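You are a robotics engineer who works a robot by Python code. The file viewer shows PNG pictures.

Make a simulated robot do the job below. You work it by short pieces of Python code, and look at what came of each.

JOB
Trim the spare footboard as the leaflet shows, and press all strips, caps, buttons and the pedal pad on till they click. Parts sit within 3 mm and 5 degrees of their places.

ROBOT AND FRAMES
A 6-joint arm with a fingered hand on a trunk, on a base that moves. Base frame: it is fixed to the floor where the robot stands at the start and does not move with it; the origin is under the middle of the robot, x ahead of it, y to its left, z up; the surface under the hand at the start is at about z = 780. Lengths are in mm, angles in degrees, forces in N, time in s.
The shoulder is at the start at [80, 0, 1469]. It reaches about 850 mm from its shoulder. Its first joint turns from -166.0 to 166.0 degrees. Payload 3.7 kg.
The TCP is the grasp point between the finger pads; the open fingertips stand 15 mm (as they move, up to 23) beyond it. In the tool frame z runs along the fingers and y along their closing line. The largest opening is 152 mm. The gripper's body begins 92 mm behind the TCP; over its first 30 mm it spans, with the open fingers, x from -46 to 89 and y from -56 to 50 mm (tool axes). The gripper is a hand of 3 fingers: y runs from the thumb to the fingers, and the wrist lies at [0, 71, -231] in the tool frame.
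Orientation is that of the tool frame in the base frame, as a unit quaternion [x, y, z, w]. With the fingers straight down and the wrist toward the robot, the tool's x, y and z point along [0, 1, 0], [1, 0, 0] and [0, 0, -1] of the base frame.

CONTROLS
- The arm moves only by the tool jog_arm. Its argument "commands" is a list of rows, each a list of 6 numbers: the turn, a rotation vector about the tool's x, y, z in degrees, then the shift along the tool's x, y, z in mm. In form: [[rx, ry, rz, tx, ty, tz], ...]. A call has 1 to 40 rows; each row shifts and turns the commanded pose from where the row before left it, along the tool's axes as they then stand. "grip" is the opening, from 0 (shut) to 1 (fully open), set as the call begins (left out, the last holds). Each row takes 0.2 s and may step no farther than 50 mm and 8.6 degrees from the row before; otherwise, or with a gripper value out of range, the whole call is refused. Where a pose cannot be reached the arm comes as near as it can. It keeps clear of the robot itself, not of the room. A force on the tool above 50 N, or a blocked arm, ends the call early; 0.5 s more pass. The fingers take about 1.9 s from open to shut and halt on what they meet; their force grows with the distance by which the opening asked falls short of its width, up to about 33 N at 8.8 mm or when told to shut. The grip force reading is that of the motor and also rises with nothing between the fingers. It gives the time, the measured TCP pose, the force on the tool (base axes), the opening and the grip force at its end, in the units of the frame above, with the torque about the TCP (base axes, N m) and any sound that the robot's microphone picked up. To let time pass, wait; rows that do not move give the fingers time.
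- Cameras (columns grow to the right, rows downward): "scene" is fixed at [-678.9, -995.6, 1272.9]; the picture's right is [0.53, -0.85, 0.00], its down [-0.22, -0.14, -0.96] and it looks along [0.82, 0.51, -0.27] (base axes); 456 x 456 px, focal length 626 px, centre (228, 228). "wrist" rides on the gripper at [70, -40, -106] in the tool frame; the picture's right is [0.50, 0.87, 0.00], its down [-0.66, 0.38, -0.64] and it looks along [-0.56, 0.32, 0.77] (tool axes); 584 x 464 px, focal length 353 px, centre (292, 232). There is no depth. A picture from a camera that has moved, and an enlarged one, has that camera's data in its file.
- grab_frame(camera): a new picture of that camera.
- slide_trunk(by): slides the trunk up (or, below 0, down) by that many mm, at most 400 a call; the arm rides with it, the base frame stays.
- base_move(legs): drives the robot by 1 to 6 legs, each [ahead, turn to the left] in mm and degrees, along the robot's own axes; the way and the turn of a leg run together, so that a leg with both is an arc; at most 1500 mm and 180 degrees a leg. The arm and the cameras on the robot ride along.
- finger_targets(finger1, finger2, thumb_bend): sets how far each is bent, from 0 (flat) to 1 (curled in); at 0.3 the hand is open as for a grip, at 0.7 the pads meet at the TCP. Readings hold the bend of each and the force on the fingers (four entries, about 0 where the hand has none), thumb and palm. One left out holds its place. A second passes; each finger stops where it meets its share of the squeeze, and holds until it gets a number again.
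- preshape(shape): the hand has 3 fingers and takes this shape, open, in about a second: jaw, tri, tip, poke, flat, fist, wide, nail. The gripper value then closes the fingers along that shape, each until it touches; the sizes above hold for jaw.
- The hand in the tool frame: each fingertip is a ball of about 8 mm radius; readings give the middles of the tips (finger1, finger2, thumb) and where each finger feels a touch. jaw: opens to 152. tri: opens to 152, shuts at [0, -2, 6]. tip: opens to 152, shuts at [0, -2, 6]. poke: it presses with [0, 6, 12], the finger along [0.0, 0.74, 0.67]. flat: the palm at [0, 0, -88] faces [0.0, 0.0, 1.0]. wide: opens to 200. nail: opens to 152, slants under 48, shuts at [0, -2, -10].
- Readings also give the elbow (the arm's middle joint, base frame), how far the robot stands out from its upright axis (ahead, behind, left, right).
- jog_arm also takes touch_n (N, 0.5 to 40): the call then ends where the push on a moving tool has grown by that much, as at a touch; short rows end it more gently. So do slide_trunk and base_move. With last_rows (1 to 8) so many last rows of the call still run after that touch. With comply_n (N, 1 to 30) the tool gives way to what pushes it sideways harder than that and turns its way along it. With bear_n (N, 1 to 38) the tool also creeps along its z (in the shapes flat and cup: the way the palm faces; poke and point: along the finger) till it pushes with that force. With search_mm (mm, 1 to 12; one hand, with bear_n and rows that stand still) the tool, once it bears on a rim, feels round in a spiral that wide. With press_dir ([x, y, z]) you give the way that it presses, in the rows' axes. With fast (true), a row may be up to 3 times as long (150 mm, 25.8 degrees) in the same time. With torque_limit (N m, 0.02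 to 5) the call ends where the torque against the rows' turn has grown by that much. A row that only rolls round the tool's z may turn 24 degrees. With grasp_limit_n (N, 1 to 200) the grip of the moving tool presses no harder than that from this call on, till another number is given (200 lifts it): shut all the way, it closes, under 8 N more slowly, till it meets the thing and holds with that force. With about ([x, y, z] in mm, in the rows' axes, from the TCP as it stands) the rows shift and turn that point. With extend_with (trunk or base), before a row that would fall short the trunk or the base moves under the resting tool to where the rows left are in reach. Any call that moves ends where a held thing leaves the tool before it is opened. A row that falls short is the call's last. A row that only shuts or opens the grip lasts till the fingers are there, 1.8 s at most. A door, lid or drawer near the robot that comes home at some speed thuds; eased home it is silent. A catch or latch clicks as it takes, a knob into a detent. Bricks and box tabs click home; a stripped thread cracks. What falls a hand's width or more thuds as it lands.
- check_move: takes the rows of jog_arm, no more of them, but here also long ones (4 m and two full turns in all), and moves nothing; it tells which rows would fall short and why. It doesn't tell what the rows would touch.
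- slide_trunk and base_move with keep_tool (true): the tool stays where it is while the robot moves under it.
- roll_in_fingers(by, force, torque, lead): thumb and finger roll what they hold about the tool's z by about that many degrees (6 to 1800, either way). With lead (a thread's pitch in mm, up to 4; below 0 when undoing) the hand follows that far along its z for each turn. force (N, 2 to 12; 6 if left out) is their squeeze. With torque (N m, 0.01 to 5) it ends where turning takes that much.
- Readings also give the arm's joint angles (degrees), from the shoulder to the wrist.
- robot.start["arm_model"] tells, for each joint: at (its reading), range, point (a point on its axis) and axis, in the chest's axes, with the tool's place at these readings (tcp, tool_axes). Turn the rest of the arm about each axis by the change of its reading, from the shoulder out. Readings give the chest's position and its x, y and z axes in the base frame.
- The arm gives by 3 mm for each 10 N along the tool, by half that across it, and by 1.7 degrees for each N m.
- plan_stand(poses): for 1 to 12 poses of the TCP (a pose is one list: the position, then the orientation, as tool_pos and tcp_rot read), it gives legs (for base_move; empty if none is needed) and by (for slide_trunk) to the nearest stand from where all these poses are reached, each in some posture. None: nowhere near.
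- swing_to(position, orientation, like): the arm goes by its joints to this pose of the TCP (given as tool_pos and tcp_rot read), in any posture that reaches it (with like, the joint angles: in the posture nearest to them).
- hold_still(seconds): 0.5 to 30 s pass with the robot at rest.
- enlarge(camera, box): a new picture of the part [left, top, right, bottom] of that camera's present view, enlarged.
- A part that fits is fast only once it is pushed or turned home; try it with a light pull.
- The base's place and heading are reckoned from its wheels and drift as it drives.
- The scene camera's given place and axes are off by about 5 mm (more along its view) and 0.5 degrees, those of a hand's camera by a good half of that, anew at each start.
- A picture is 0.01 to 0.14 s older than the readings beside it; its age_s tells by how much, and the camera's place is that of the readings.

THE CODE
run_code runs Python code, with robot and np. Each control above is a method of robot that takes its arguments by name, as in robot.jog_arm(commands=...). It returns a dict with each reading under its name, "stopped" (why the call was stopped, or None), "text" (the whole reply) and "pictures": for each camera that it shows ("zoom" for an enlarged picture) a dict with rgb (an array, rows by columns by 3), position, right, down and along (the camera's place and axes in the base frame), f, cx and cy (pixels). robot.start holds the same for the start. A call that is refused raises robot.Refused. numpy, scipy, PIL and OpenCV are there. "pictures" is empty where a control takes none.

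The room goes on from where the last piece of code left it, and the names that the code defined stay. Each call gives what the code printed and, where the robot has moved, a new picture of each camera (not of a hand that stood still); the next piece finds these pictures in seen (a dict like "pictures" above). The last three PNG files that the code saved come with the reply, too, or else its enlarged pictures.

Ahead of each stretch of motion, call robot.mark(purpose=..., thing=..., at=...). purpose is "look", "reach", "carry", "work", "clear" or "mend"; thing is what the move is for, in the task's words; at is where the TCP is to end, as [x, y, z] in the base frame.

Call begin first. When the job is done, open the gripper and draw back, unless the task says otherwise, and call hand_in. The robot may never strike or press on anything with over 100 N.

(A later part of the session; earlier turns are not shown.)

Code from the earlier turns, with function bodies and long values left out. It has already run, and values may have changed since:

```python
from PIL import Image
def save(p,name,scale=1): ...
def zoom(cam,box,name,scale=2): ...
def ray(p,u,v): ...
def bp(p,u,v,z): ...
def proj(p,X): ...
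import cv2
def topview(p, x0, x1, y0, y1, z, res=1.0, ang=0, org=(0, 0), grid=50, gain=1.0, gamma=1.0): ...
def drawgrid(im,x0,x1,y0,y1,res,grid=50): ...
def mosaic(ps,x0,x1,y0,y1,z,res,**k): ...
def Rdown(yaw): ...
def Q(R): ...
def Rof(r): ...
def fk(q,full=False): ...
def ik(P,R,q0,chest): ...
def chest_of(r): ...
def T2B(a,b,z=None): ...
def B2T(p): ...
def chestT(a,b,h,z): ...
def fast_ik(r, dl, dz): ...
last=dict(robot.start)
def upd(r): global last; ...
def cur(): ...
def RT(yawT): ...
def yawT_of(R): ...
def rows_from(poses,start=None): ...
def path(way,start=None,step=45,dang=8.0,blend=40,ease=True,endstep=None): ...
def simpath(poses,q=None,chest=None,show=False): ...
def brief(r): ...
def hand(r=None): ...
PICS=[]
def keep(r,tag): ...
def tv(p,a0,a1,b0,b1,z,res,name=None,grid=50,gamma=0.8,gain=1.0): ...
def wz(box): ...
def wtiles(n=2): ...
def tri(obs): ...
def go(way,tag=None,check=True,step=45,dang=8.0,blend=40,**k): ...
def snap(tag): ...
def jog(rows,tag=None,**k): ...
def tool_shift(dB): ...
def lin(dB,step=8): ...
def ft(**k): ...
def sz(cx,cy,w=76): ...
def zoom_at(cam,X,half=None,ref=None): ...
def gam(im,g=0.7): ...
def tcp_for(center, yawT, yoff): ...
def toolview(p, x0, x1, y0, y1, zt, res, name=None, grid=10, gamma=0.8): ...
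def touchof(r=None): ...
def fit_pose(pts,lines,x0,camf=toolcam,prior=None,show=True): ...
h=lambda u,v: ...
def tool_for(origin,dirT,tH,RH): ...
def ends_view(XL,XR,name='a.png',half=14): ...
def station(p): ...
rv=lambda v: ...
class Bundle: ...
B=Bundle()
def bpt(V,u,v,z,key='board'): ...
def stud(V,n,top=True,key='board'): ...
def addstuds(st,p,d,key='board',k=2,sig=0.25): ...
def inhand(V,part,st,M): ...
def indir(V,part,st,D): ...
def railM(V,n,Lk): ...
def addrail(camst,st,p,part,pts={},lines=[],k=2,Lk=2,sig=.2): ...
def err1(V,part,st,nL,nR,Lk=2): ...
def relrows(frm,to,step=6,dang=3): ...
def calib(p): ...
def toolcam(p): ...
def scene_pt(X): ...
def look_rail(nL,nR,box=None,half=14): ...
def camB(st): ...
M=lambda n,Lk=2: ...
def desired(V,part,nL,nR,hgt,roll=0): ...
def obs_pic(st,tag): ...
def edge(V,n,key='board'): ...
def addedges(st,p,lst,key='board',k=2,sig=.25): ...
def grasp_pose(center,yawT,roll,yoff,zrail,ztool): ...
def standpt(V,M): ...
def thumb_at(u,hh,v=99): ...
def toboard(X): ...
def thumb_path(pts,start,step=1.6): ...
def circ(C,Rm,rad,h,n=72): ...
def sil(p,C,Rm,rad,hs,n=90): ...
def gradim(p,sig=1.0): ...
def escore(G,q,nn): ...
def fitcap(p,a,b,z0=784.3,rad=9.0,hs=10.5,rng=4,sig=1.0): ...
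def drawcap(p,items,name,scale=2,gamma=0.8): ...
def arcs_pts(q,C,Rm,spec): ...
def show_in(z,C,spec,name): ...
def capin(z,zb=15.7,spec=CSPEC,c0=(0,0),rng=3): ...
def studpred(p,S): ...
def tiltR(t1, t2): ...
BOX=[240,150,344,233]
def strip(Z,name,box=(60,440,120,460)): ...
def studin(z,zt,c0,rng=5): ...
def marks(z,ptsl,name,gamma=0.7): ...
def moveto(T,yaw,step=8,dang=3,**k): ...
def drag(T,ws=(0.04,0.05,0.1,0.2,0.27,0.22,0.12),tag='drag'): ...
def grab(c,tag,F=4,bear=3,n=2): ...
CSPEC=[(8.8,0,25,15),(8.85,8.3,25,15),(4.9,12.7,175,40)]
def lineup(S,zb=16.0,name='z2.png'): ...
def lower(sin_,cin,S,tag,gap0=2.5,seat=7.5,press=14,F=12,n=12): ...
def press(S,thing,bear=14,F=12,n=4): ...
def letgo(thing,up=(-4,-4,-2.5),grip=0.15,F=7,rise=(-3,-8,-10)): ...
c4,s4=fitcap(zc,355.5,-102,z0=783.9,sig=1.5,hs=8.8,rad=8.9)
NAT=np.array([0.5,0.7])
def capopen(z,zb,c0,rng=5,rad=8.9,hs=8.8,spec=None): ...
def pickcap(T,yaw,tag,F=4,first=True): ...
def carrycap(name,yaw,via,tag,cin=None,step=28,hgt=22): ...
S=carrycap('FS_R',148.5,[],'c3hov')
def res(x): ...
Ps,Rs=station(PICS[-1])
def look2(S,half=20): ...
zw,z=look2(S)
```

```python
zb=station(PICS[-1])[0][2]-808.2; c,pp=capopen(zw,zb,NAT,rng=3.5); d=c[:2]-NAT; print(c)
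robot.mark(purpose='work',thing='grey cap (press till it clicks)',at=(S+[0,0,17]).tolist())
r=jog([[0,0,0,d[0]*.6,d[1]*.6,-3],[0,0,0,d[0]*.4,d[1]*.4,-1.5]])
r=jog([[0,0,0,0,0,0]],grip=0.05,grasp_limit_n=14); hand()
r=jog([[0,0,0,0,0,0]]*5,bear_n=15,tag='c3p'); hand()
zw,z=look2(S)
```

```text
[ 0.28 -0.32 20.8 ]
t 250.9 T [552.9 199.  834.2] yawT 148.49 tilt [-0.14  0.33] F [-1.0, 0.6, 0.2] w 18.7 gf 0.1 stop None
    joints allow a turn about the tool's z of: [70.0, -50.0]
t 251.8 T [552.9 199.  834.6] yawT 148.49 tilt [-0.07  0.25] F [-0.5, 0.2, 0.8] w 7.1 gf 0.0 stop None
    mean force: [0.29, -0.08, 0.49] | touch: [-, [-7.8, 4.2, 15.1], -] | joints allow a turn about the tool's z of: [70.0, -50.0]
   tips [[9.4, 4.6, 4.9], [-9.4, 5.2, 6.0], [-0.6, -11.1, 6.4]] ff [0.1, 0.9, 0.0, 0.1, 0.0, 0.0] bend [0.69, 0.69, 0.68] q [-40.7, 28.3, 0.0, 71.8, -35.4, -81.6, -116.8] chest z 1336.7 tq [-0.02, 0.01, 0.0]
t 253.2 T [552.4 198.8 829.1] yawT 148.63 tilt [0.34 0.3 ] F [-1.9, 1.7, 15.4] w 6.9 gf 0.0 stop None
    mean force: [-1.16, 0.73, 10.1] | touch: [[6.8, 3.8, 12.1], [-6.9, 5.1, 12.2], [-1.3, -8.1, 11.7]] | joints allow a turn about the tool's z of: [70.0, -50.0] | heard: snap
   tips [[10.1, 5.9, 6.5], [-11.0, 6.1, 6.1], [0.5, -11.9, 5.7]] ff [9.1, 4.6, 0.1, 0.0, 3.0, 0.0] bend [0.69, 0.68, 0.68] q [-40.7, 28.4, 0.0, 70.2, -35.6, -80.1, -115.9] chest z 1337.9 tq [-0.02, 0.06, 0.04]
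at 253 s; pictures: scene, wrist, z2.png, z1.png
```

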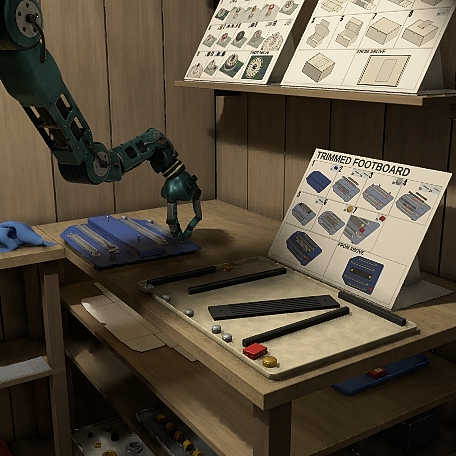

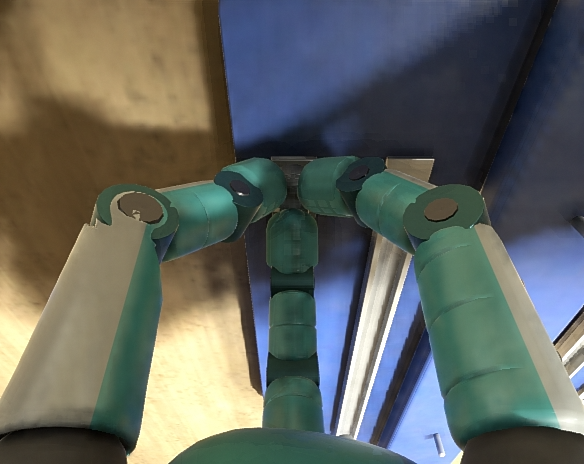

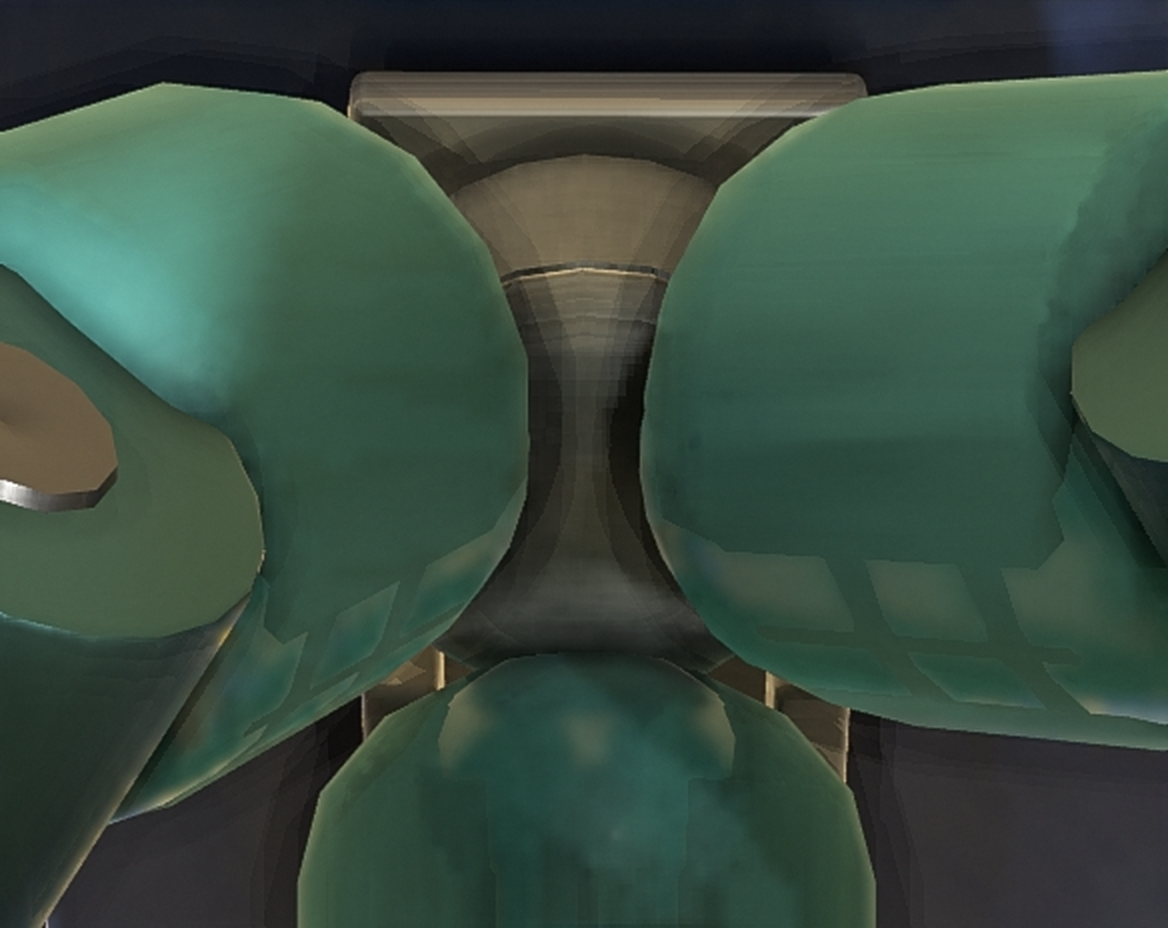

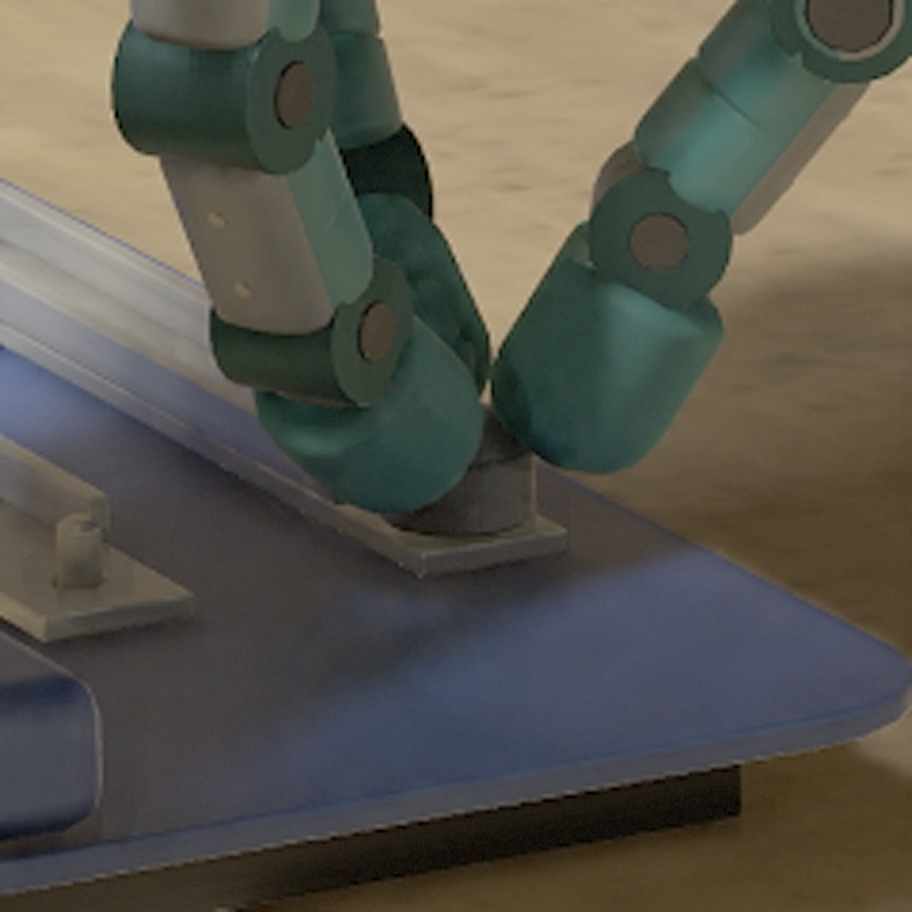

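```python
robot.mark(purpose='reach',thing='grey cap (front rim of the tray)',at=T2B(356,-102,808).tolist())
P,R=cur()
way=[(P+[0,0,42],R),(T2B(372,-70,860),RT(141)),(T2B(355.3,-102,840),RT(140))]
r=go(way,tag='cap4pre',step=45,blend=40,grip=0.055); hand()
def findcap(c,box=[240,120,344,203],rng=5):
    z2=wz(box); zc=calib(z2); c,s=fitcap(zc,c[0],c[1],z0=783.8,sig=2,hs=8.8,rad=8.9,rng=rng); print('cap',c.round(1),round(s,3),'tool',B2T(station(PICS[-1])[0]).round(1))
    drawcap(zc,[(T2B(*c,783.8),np.eye(3),8.9,(0,8.3))],'z2.png'); return c
c4=findcap(c4)
```

```text
t 255.9 T [ 355.1 -101.8  834.8] yawT 140.07 tilt [-0.43 -0.19] F [-0.3, 0.3, 0.7] w 6.2 gf 0.1 stop None
    joints allow a turn about the tool's z of: [60.0, -10.0]
   tips [[10.1, 5.9, 6.5], [-9.6, 6.3, 5.9], [0.5, -11.9, 5.7]] ff [0.0, 0.1, 0.1, 0.1, 0.0, 0.1] bend [0.68, 0.68, 0.68] q [5.0, -14.9, 0.0, 127.2, -17.4, -76.3, -155.0] chest z 1336.9 tq [0.02, 0.01, -0.02]
cap [ 354.4 -102.6] 0.173 tool [ 354.2 -101.6  834.7]
at 256 s; pictures: scene, wrist, z2.png
```

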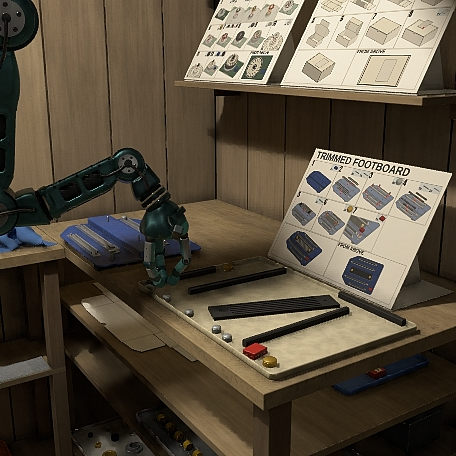

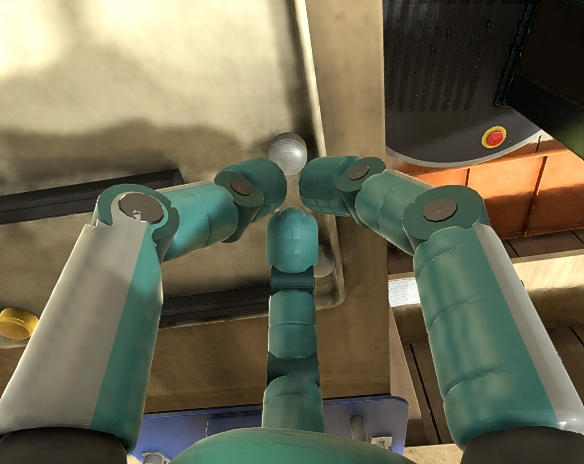

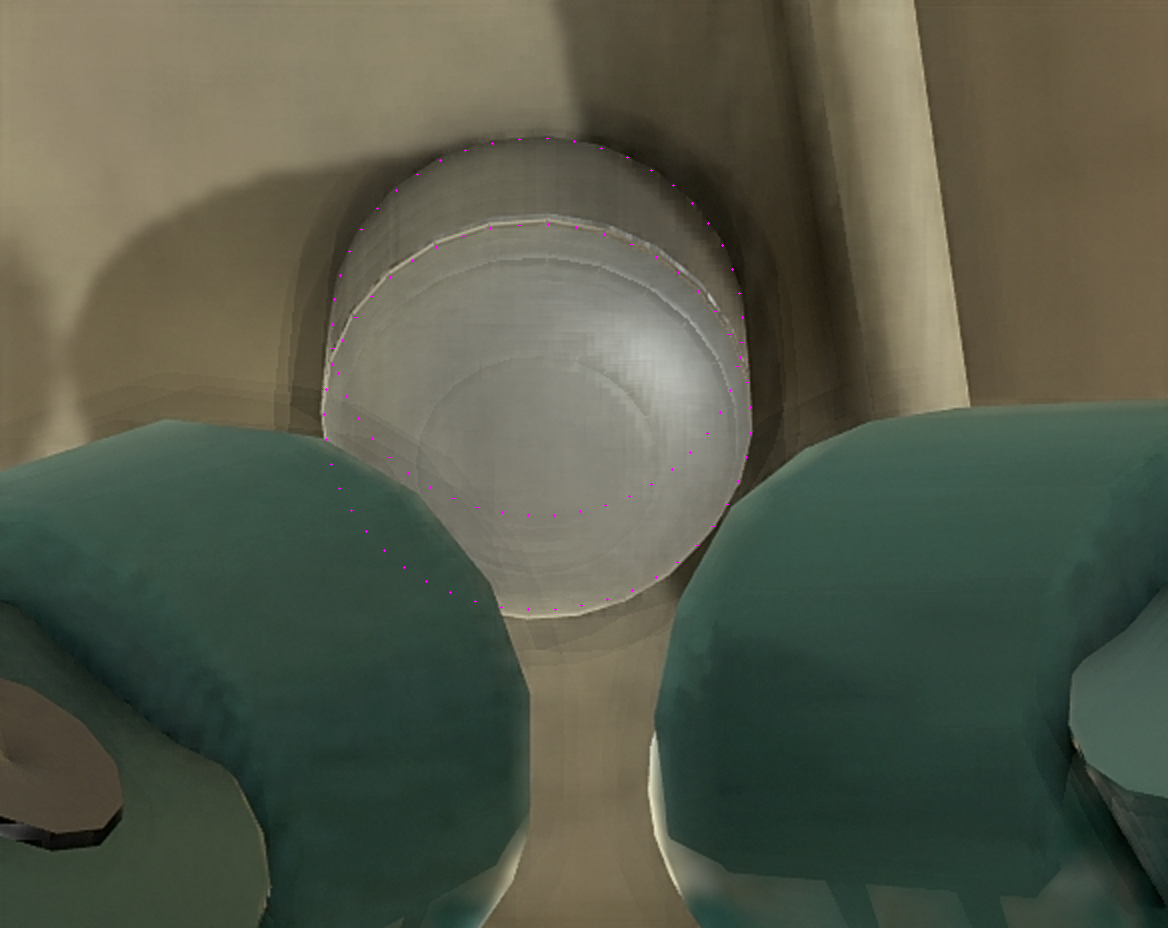

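```python
def cagedrag(c,yaw,T,tag,off=(0.8,0)):
    r=moveto((c[0]+off[0],c[1]+off[1],812),yaw,step=10)
    r=jog([[0,0,0,0,0,1.3]]*7,touch_n=1.5,tag=tag+'cage')
    r=drag(T,ws=(0.05,0.08,0.2,0.3,0.25,0.12),tag=tag+'drag')
    t=[x for x in r['touch'] if x is not None and not isinstance(x,str)] if 'touch' in r else []
    return r
def spread(lag,tag):
    """open round the cap and sink; lag = where the cap trails, in the table frame"""
    d=tool_shift(T2B(lag[0],lag[1],0)-T2B(0,0,0))
    robot.mark(purpose='reach',thing='grey cap',at=(cur()[0]-[0,0,7.5]).tolist())
    r=jog([[0,0,0,d[0]*.3,d[1]*.3,-0.9],[0,0,0,d[0]*.5,d[1]*.5,1.8],[0,0,0,d[0]*.2,d[1]*.2,2.8],[0,0,0,0,0,1.8]],grip=0.16,grasp_limit_n=12,tag=tag); hand()
r=cagedrag(c4,140,(382,-104),'cap4')
z2=wz(BOX); save(z2,'z2.png',2)
```

```text
t 257.0 T [ 355.  -102.7  811.3] yawT 139.95 tilt [-0.16  0.02] F [-0.2, 0.1, 1.3] w 6.2 gf 0.2 stop None
    joints allow a turn about the tool's z of: [70.0, -10.0]
t 258.5 T [ 355.9 -103.3  808. ] yawT 139.95 tilt [-0.16  0.02] F [-0.5, -0.1, 0.5] w 7.0 gf 0.1 stop stopped in row 5: the force on the tool changed by as much as was asked; the commanded pose now lies on the row's line, as far along as the tool got
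    joints allow a turn about the tool's z of: [70.0, -10.0] | stopped in row 5: the force on the tool changed by as much as was asked; the commanded pose now lies on the row's line, as far along as the tool got
t 260.1 T [ 380.7 -104.2  807.1] yawT 139.95 tilt [-0.16  0.02] F [-0.5, -0.2, 3.6] w 7.1 gf 0.0 stop None
    touch: [[6.9, 5.0, 11.8], [-7.4, 4.0, 13.5], -] | joints allow a turn about the tool's z of: [70.0, -10.0]
   tips [[10.8, 5.7, 6.7], [-9.6, 6.3, 5.9], [-0.2, -13.3, 6.4]] ff [3.1, 0.5, 0.1, 0.0, 0.0, 0.0] bend [0.68, 0.68, 0.68] q [4.3, -11.3, 0.0, 118.3, -18.0, -71.2, -152.5] chest z 1336.9 tq [0.01, 0.04, 0.01]
at 260 s; pictures: scene, wrist, z2.png
```

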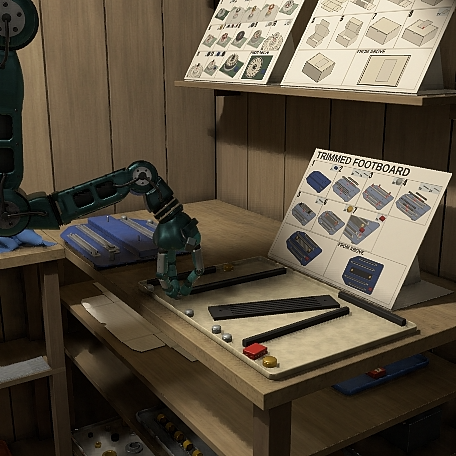

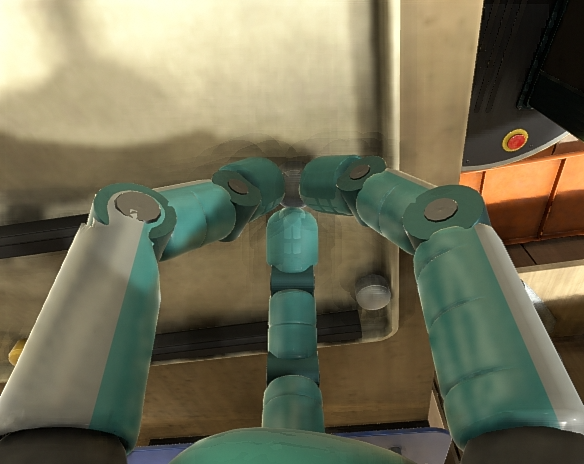

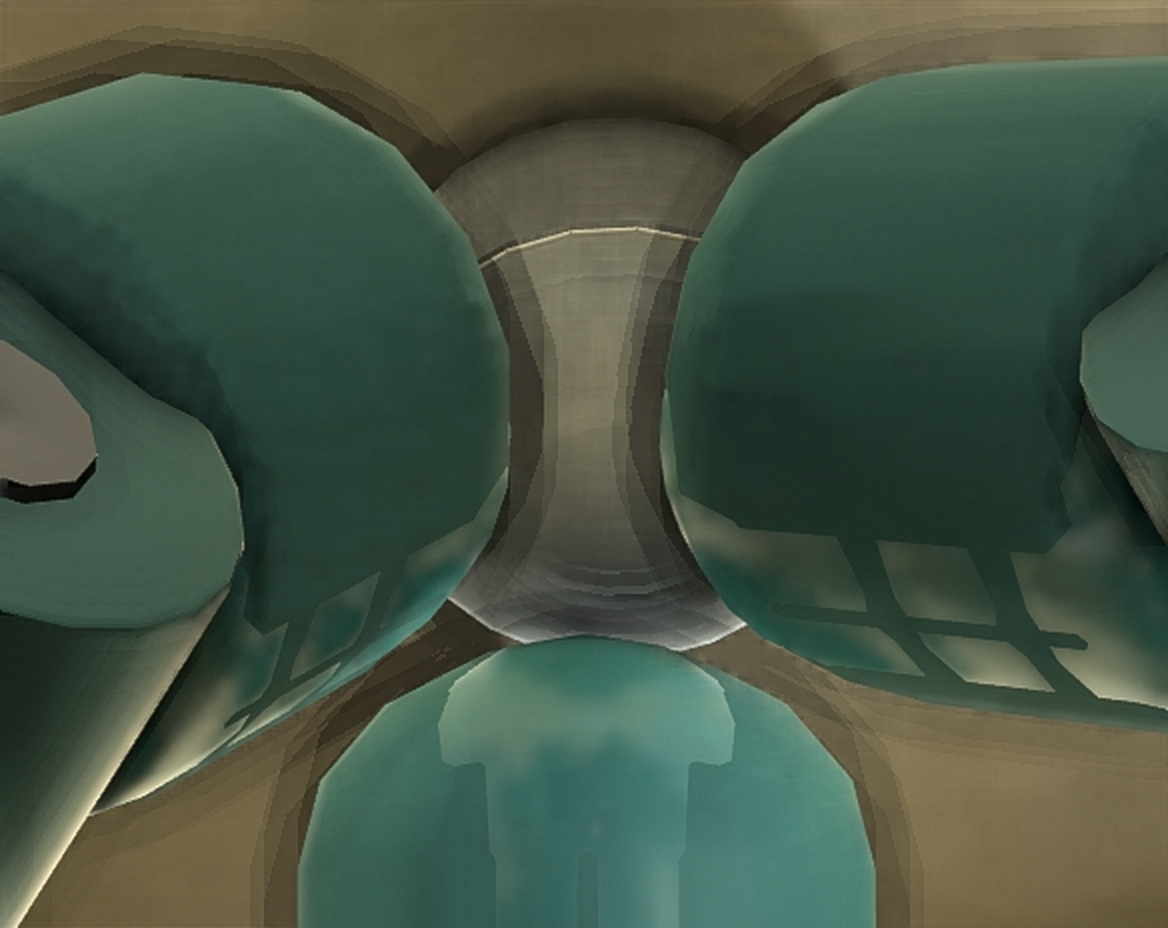

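```python
z5=zoom_at('wrist',T2B(352,-30,790),half=45); c5,s=fitcap(calib(z5),351,-29,z0=783.8,sig=2,hs=8.8,rad=8.9,rng=6); print(c5,s)
drawcap(calib(z5),[(T2B(*c5,783.8),np.eye(3),8.9,(0,8.3))],'z1.png')
spread((-1.8,0),'cap4sp')
ok=pickcap(None,140,'cap4down',first=False)
Z=[wz(BOX)]; cin=capin(Z[0],16,spec=CSPEC,c0=NAT,rng=2.1); print(ok,cin)
```

```text
[349.25 -28.5 ] 0.16230055698384488
t 261.2 T [ 379.8 -103.9  801.7] yawT 139.95 tilt [-0.16  0.02] F [0.8, 0.2, 0.9] w 23.9 gf 0.0 stop None
    joints allow a turn about the tool's z of: [70.0, -10.0]
   tips [[18.0, 11.3, 5.9], [-18.2, 10.7, 6.2], [-0.3, -19.8, 4.8]] ff [0.1, 0.0, 0.1, 0.0, 0.0, 0.1] bend [0.63, 0.64, 0.64] q [4.5, -11.9, 0.0, 117.5, -18.0, -69.9, -152.2] chest z 1336.9 tq [0.05, -0.02, 0.0]
cap in hand [ 0.46  0.1  17.59]
t 262.0 T [ 378.5 -104.5  800.3] yawT 139.95 tilt [-0.16  0.02] F [0.0, 0.4, 2.1] w 24.2 gf 0.1 stop None
    touch: [[17.0, 8.2, 15.7], -, [-0.2, -21.9, 16.5]] | joints allow a turn about the tool's z of: [70.0, -10.0]
t 262.9 T [ 378.2 -104.3  799.8] yawT 139.95 tilt [-0.16  0.02] F [0.1, -0.5, 2.7] w 15.9 gf 4.3 stop None
    mean force: [-0.07, -0.31, 3.32] | touch: [[7.5, 4.7, 7.8], [-7.4, 4.5, 6.9], [0.0, -10.6, 8.5]] | joints allow a turn about the tool's z of: [70.0, -10.0]
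   tips [[12.4, 8.5, 6.7], [-13.3, 8.7, 6.6], [-0.1, -15.3, 6.1]] ff [4.2, 4.0, 0.1, 0.0, 4.8, 0.0] bend [0.67, 0.66, 0.66] q [4.5, -11.9, 0.0, 116.9, -18.1, -69.4, -152.1] chest z 1336.9 tq [-0.01, 0.01, -0.03]
tip radii [15.  15.9 15.3]
True [ 0.26  1.36 16.  ]
at 263 s; pictures: scene, wrist, z1.png, z2.png
```

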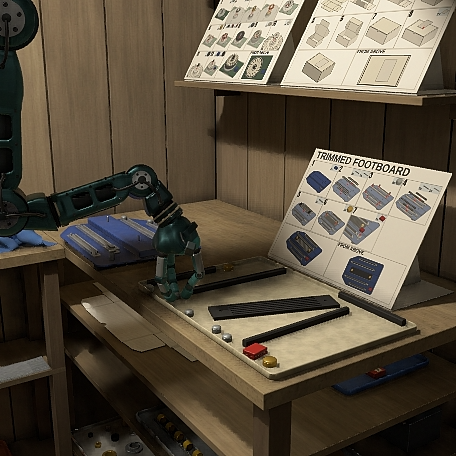

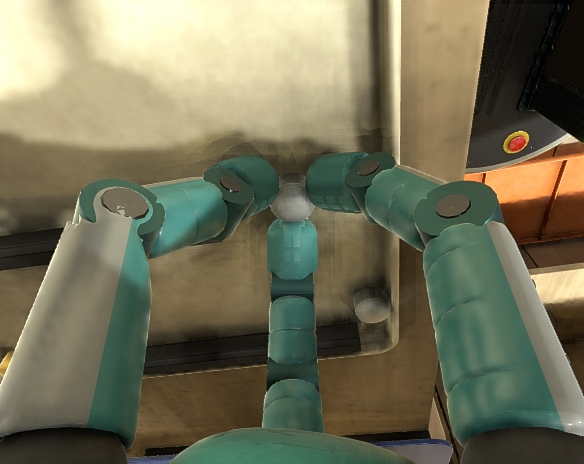

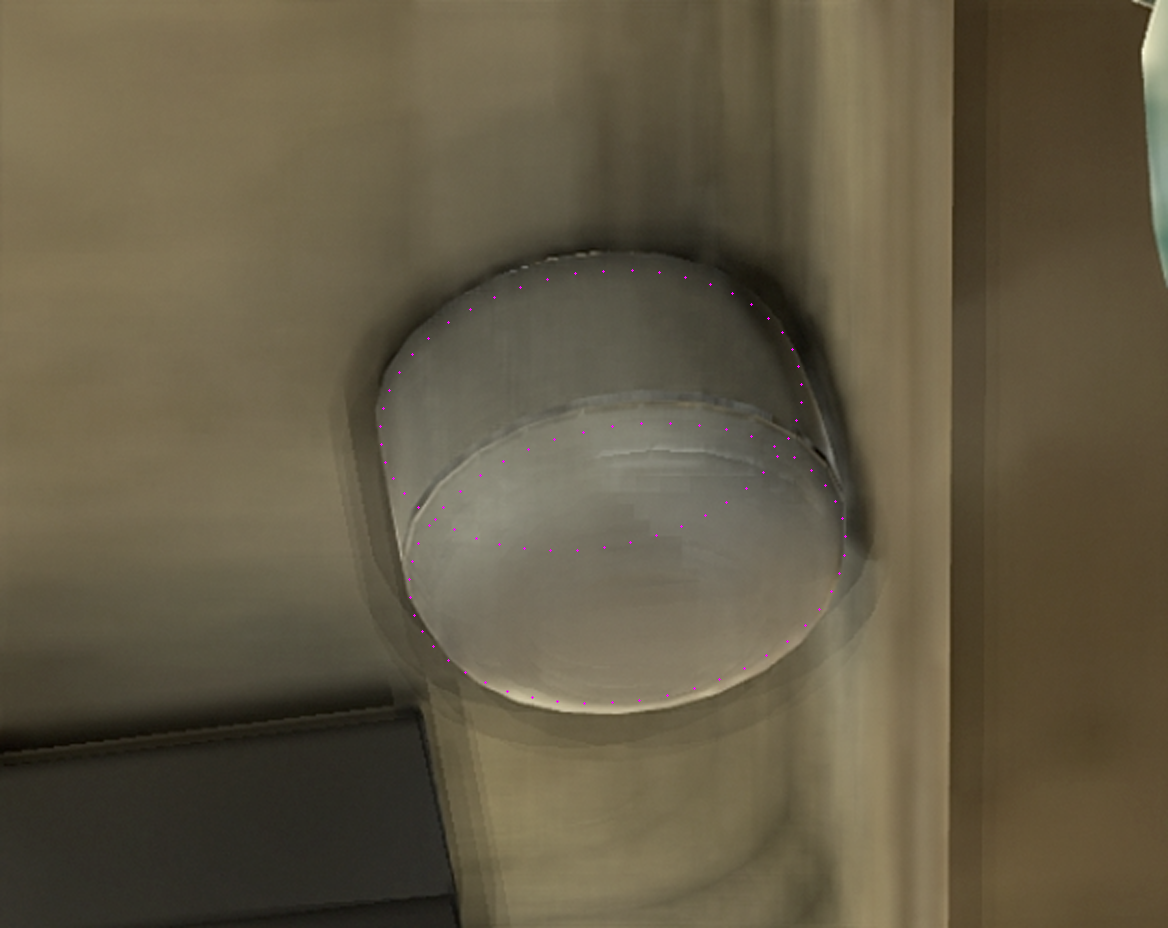

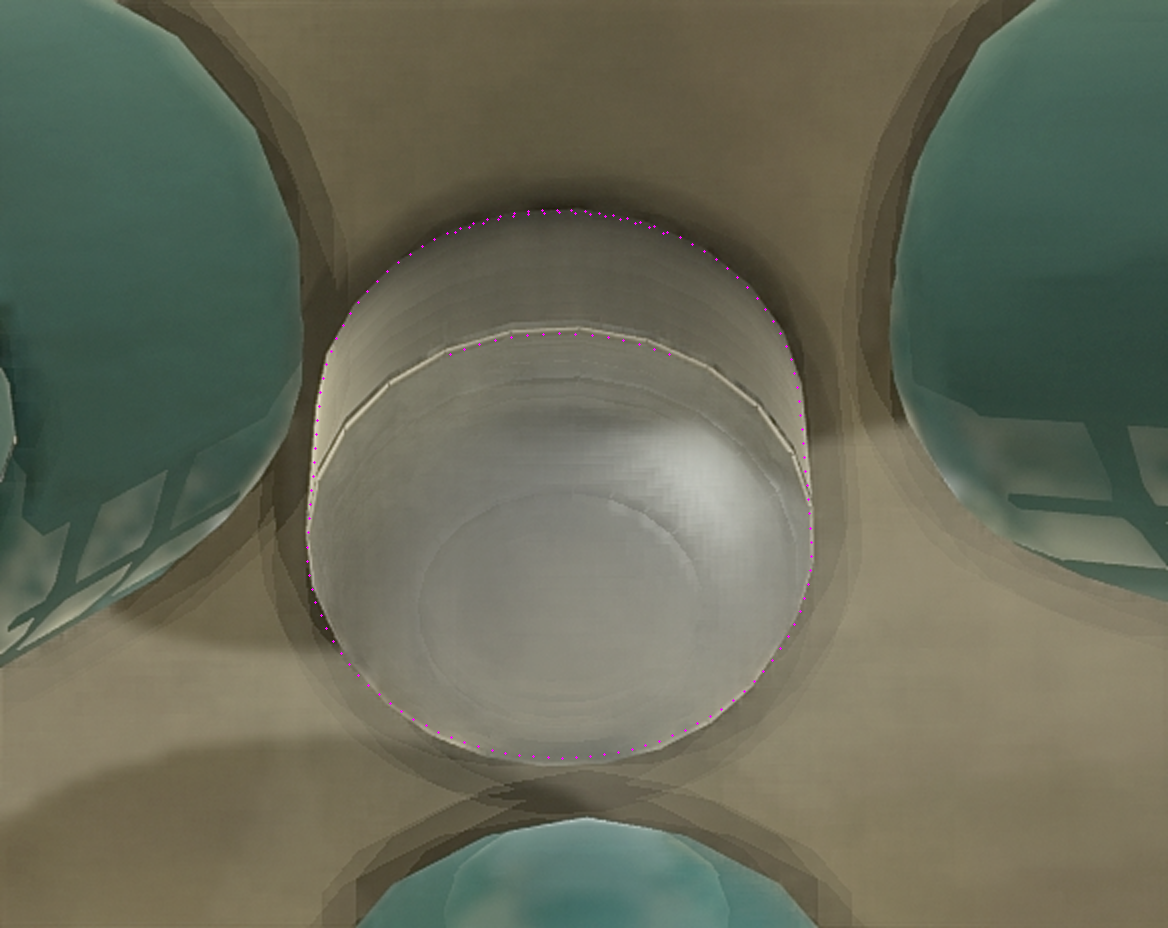

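```python
idx={p['tag']:i for i,p in enumerate(PICS)}
ims=[]
for t in ['NSh1','c1hov']:
    p=calib(PICS[idx[t]]); ims.append(tv(p,150,400,330,560,800,0.45,None,grid=50))
Image.fromarray(np.hstack(ims)).save('tv.png')
z=robot.enlarge(camera='scene',box=[0,195,100,295])['pictures']['zoom']; zc=calib(dict(z,cam='scene'))
im=cv2.resize(gam(z['rgb'].astype(np.uint8),0.7),None,fx=2,fy=2,interpolation=cv2.INTER_CUBIC)
Sx=stud(B.val,'NS_L')
for r_,h in ((15,10),(34,21),(50,52)):
    X=Sx+[0,0,-7.5+h]+T2B(r_*np.cos(np.radians(148.5)),r_*np.sin(np.radians(148.5)),0)-T2B(0,0,0); u=proj(zc,X)*2; cv2.circle(im,(int(u[0]),int(u[1])),30,(255,0,255),1)
Image.fromarray(im).save('z1.png')
```

```text
at 263 s; pictures: tv.png, z1.png
```

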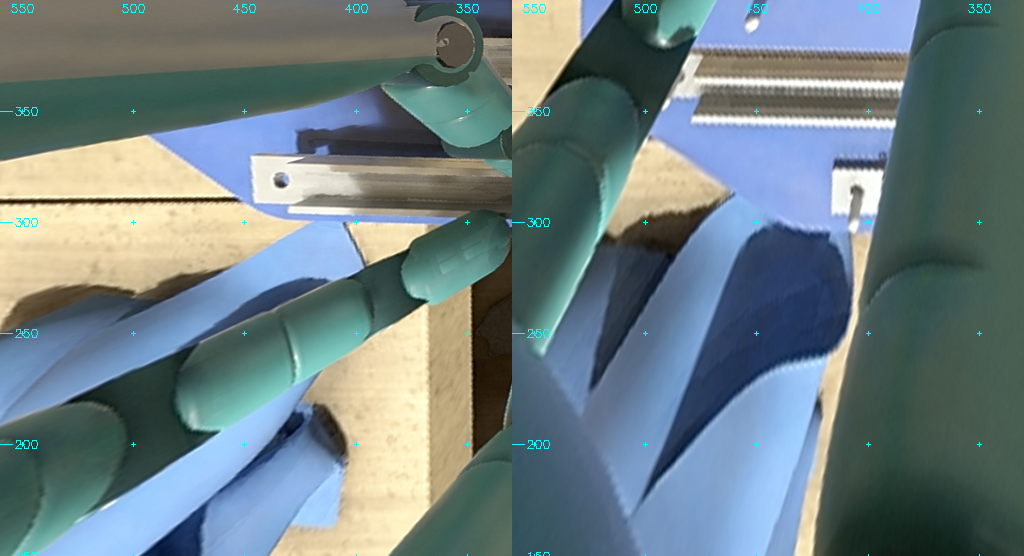

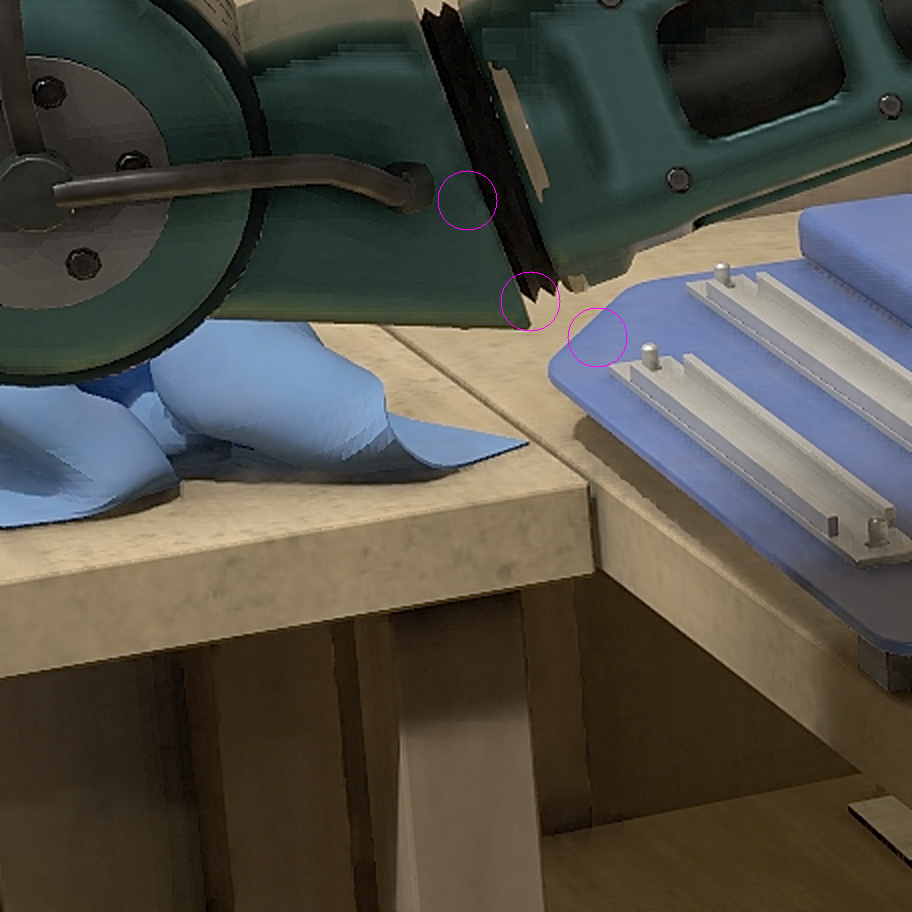

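```python
S=carrycap('NS_L',208.5,[(T2B(388,120,856),RT(168)),(T2B(362,330,857),RT(198))],'c4hov',cin=cin,hgt=23)
z2,sin_,cin=lineup(S)
```

```text
{'err': np.float64(0.0), 'elbow_z': 994, 'j6': -88, 'j7': 154, 'q': array([ -75.98,   20.46,    0.  ,   89.1 ,  -24.49,  -77.62, -142.66])}
t 267.9 T [330.3 403.7 849.5] yawT 208.27 tilt [ 0.14 -0.29] F [0.2, -0.1, 0.6] w 15.3 gf 3.6 stop None
    touch: [[7.3, 4.7, 6.7], [-8.3, 5.1, 7.7], [-0.6, -8.3, 6.9]] | joints allow a turn about the tool's z of: [80.0, -20.0]
   tips [[12.4, 8.5, 6.7], [-13.3, 8.7, 6.6], [-0.1, -15.3, 6.1]] ff [3.2, 3.2, 0.0, 0.0, 2.6, 0.0] bend [0.67, 0.67, 0.66] q [-75.6, 20.7, 0.0, 88.1, -24.6, -76.9, -142.7] chest z 1336.9 tq [0.02, 0.0, 0.03]
stud [ 1.77  3.15 35.99] pred [-1.28  5.15 35.99] cap [ 0.76  0.76 16.  ]
at 268 s; pictures: scene, wrist, z2.png
```

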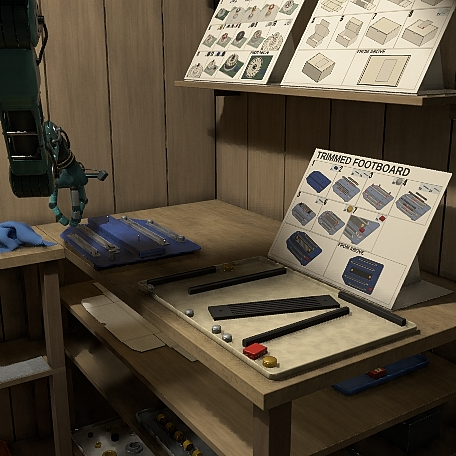

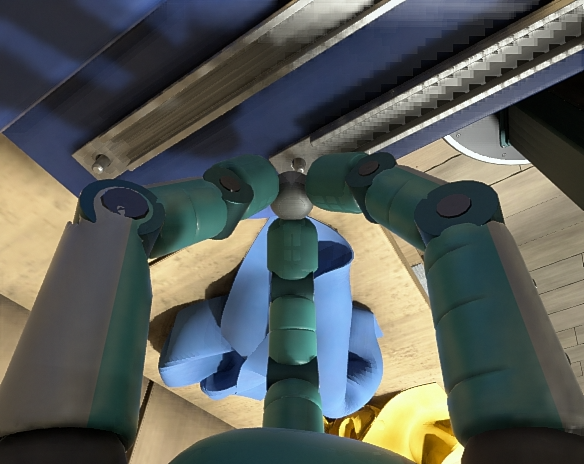

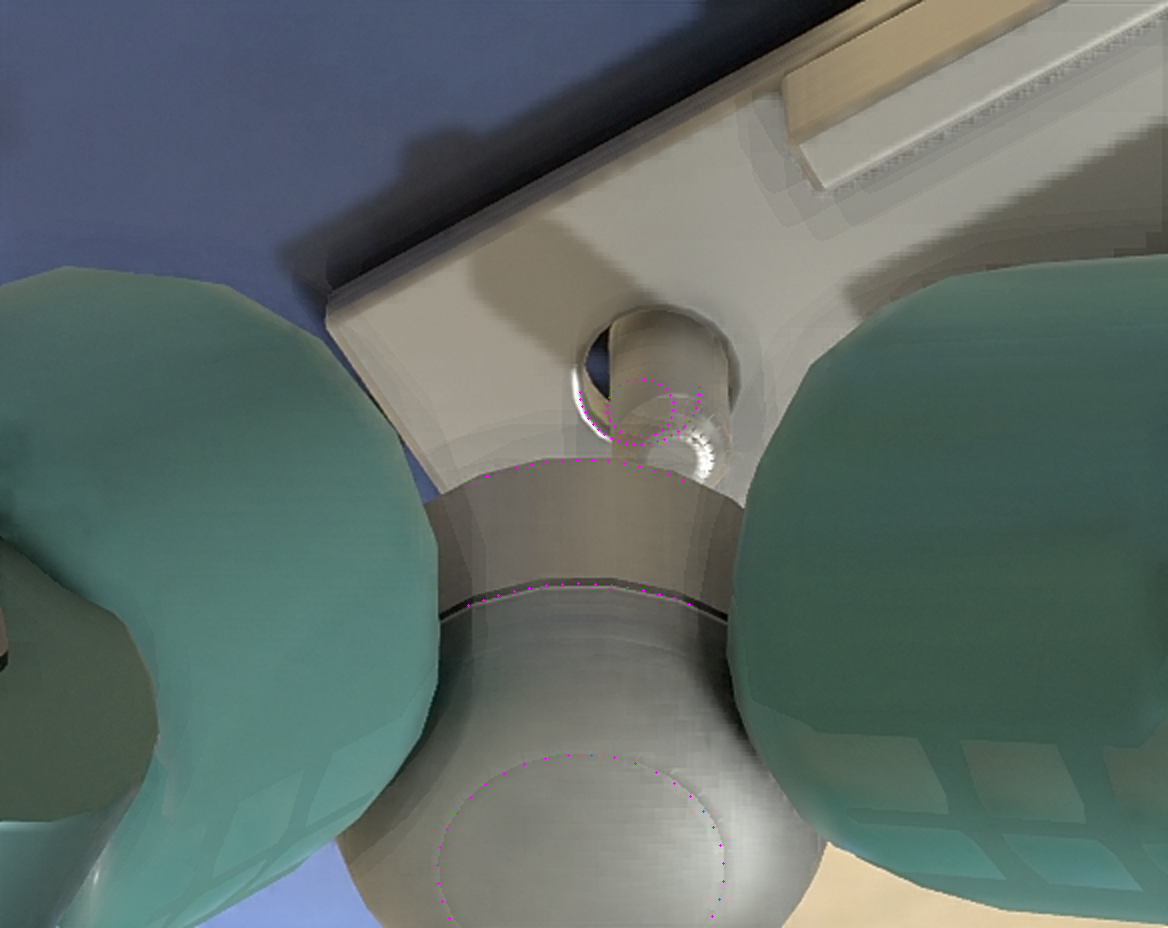

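```python
def pickstud(z2,u,v,zt):
    o,d=ray(toolcam(z2),u/2,v/2); return o+d*(zt-o[2])/d[2]
sin_=pickstud(z2,673,465,sin_[2]); print(sin_)
def press(S,thing,bear=14,F=14,n=4):
    robot.mark(purpose='work',thing=thing+' (press till it clicks)',at=(cur()[0]-[0,0,1.5]).tolist())
    r=jog([[0,0,0,0,0,0]]*2,grasp_limit_n=F)
    r=jog([[0,0,0,0,0,0]]*n,bear_n=bear); hand(); return 'snap' in r['text'] or 'click' in r['text']
gap=lower(sin_,cin,S,'c4touch',gap0=1.5)
ok=False
if gap<5.0: ok=press(S,'grey cap',n=4); print(ok)
zw,z=look2(S)
```

```text
[ 0.17  5.62 35.99]
t 269.0 T [325.  401.2 832.8] yawT 208.27 tilt [ 0.14 -0.29] F [0.5, 0.1, -0.3] w 15.8 gf 3.9 stop None
    touch: [[6.7, 5.0, 6.5], [-7.8, 3.8, 7.6], [0.0, -9.4, 6.8]] | joints allow a turn about the tool's z of: [90.0, -20.0]
t 271.6 T [325.8 403.3 823.5] yawT 208.27 tilt [ 0.18 -0.18] F [-0.2, 1.8, 2.5] w 13.9 gf 4.4 stop stopped in row 11: the force on the tool changed by as much as was asked; the commanded pose now lies on the row's line, as far along as the tool got
    touch: [[7.7, 5.0, 8.2], [-8.0, 5.3, 8.3], [0.3, -9.3, 7.9]] | joints allow a turn about the tool's z of: [100.0, -20.0] | stopped in row 11: the force on the tool changed by as much as was asked; the commanded pose now lies on the row's line, as far along as the tool got
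bottom above seat 1.4
   tips [[13.1, 6.6, 6.4], [-13.3, 8.7, 6.6], [-0.1, -15.3, 6.1]] ff [3.3, 4.0, 0.0, 0.0, 3.4, 0.0] bend [0.67, 0.67, 0.66] q [-76.0, 19.4, 0.0, 84.4, -25.5, -72.5, -140.0] chest z 1336.9 tq [-0.01, 0.02, -0.02]
t 272.5 T [325.4 403.2 823.9] yawT 208.27 tilt [ 0.22 -0.07] F [0.5, 0.4, 1.8] w 15.1 gf 14.5 stop None
    mean force: [1.21, 1.14, 1.47] | touch: [[7.7, 3.7, 6.5], [-7.2, 3.9, 6.1], [-0.5, -9.2, 6.3]] | joints allow a turn about the tool's z of: [100.0, -20.0]
t 273.8 T [326.2 403.5 822.9] yawT 208.35 tilt [0.44 0.22] F [-1.6, 0.5, 13.8] w 15.5 gf 13.7 stop None
    mean force: [-0.47, 0.85, 9.97] | touch: [[8.1, 4.7, 7.1], [-8.3, 4.3, 7.7], [-0.1, -8.6, 7.2]] | joints allow a turn about the tool's z of: [130.0, -20.0] | heard: snap
   tips [[12.2, 6.8, 5.1], [-12.2, 7.2, 5.3], [-0.4, -13.0, 4.9]] ff [15.9, 14.8, 0.0, 0.0, 13.8, 0.0] bend [0.68, 0.68, 0.66] q [-76.0, 19.3, 0.0, 83.8, -25.6, -71.5, -139.6] chest z 1336.8 tq [-0.03, 0.0, -0.05]
True
at 274 s; pictures: scene, wrist, z2.png, z1.png
```

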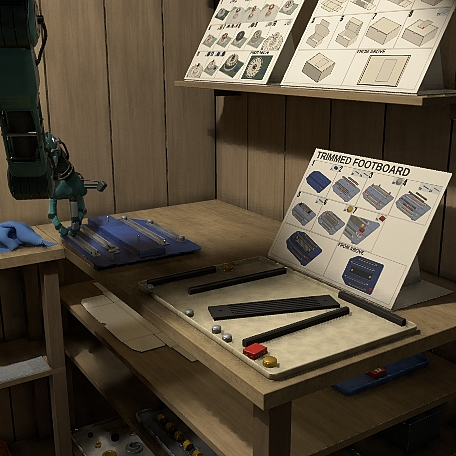

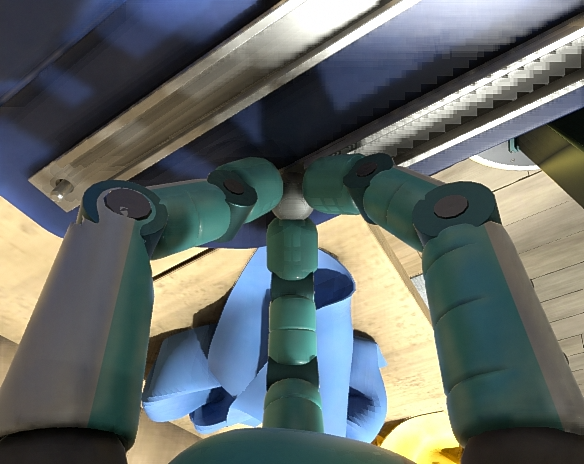

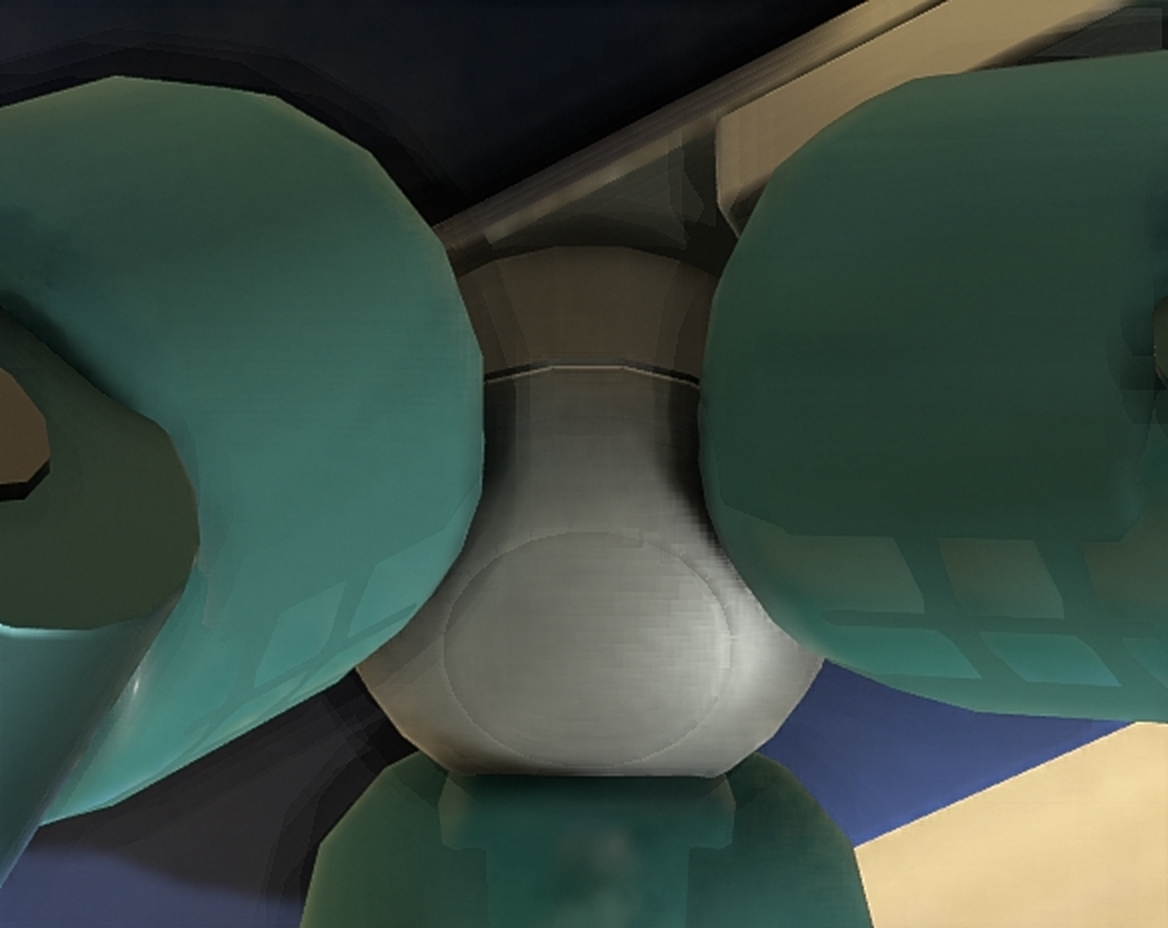

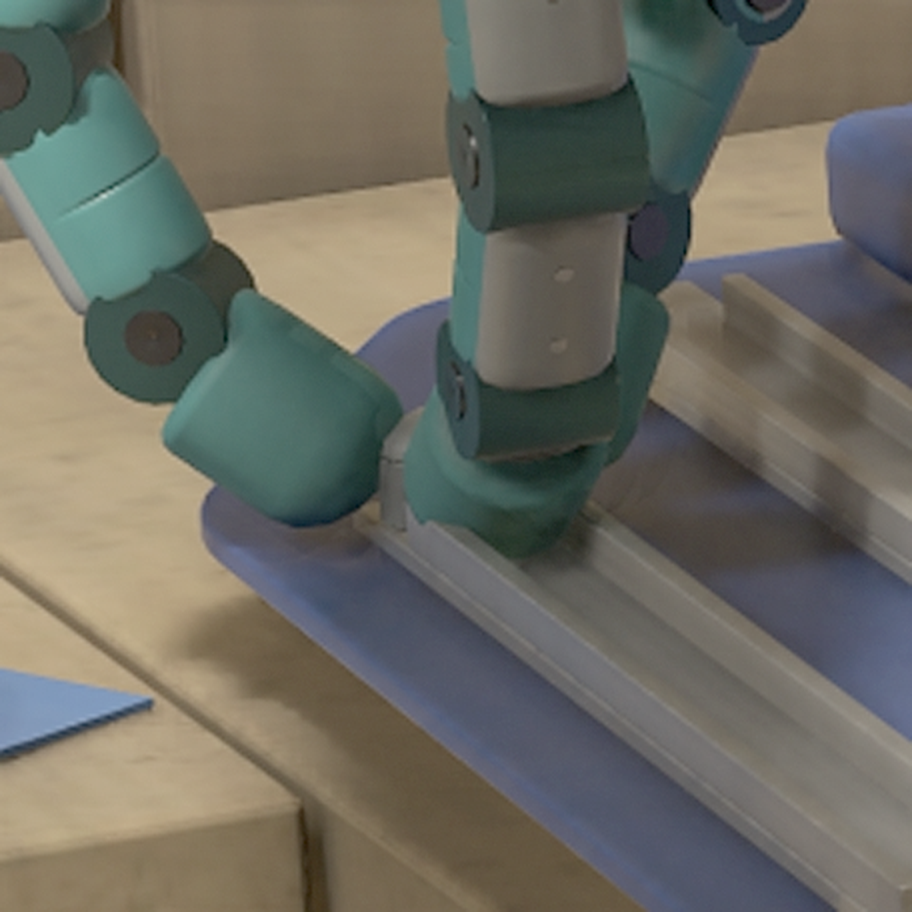

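```python
def letgo(thing,up=(-5,-4),grip=0.15,rise=(-5,-10)):
    robot.mark(purpose='clear',thing=thing,at=(cur()[0]+[0,0,-sum(rise)]).tolist())
    r=jog([[0,0,0,0,0,u] for u in up])
    r=jog([[0,0,0,0,0,0]],grip=grip); hand()
    if rise: r=jog([[0,0,0,0,0,u] for u in rise])
    return r
r=letgo('grey cap')
robot.mark(purpose='reach',thing='grey cap (front rim of the tray)',at=T2B(351,-30,808).tolist())
way=[(T2B(340,370,866),RT(205)),(T2B(365,130,868),RT(176)),(T2B(352,-5,856),RT(157)),(T2B(351,-29.7,840),RT(154))]
r=go(way,tag='cap5pre',step=46,blend=50,grip=0.06); hand()
c5=findcap(c5)
tv(calib(PICS[-1]),325,425,-110,20,795,0.14,'tv.png',grid=10)
```

```text
t 274.7 T [326.3 403.5 824.9] yawT 208.27 tilt [ 0.18 -0.18] F [1.5, 3.0, 0.0] w 14.6 gf 13.9 stop None
    touch: [[5.8, 3.8, 7.5], [-8.4, 5.2, 6.7], [-0.4, -8.9, 6.6]] | joints allow a turn about the tool's z of: [100.0, -20.0]
t 276.0 T [326.1 401.  824.9] yawT 208.27 tilt [ 0.18 -0.18] F [1.2, 0.6, 0.6] w 21.6 gf 0.1 stop None
    mean force: [0.43, 1.27, 0.23] | joints allow a turn about the tool's z of: [100.0, -20.0]
   tips [[14.5, 9.1, 5.8], [-16.0, 9.0, 4.7], [0.2, -18.5, 6.1]] ff [0.0, 0.0, 0.1, 0.1, 0.0, 0.0] bend [0.66, 0.65, 0.64] q [-75.9, 19.3, 0.0, 84.6, -25.4, -72.6, -140.2] chest z 1337.7 tq [0.0, 0.0, -0.01]
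t 276.8 T [324.1 401.9 839.7] yawT 208.43 tilt [ 0.22 -0.07] F [0.2, 0.3, 0.1] w 23.4 gf 0.0 stop None
    joints allow a turn about the tool's z of: [80.0, -20.0]
t 279.7 T [349.9 -31.4 839.1] yawT 153.92 tilt [0. 0.] F [-0.9, 0.0, 0.9] w 8.7 gf 0.1 stop None
    joints allow a turn about the tool's z of: [60.0, -10.0]
   tips [[10.5, 5.6, 5.4], [-11.4, 5.7, 6.1], [-0.3, -12.9, 6.3]] ff [0.1, 0.0, 0.0, 0.1, 0.0, 0.1] bend [0.68, 0.68, 0.68] q [-11.3, -18.3, 0.0, 130.9, -18.7, -76.9, -152.9] chest z 1337.7 tq [0.0, -0.01, 0.0]
cap [349. -31.] 0.241 tool [350.4 -31.2 839. ]
at 280 s; pictures: scene, wrist, z2.png, tv.png
```

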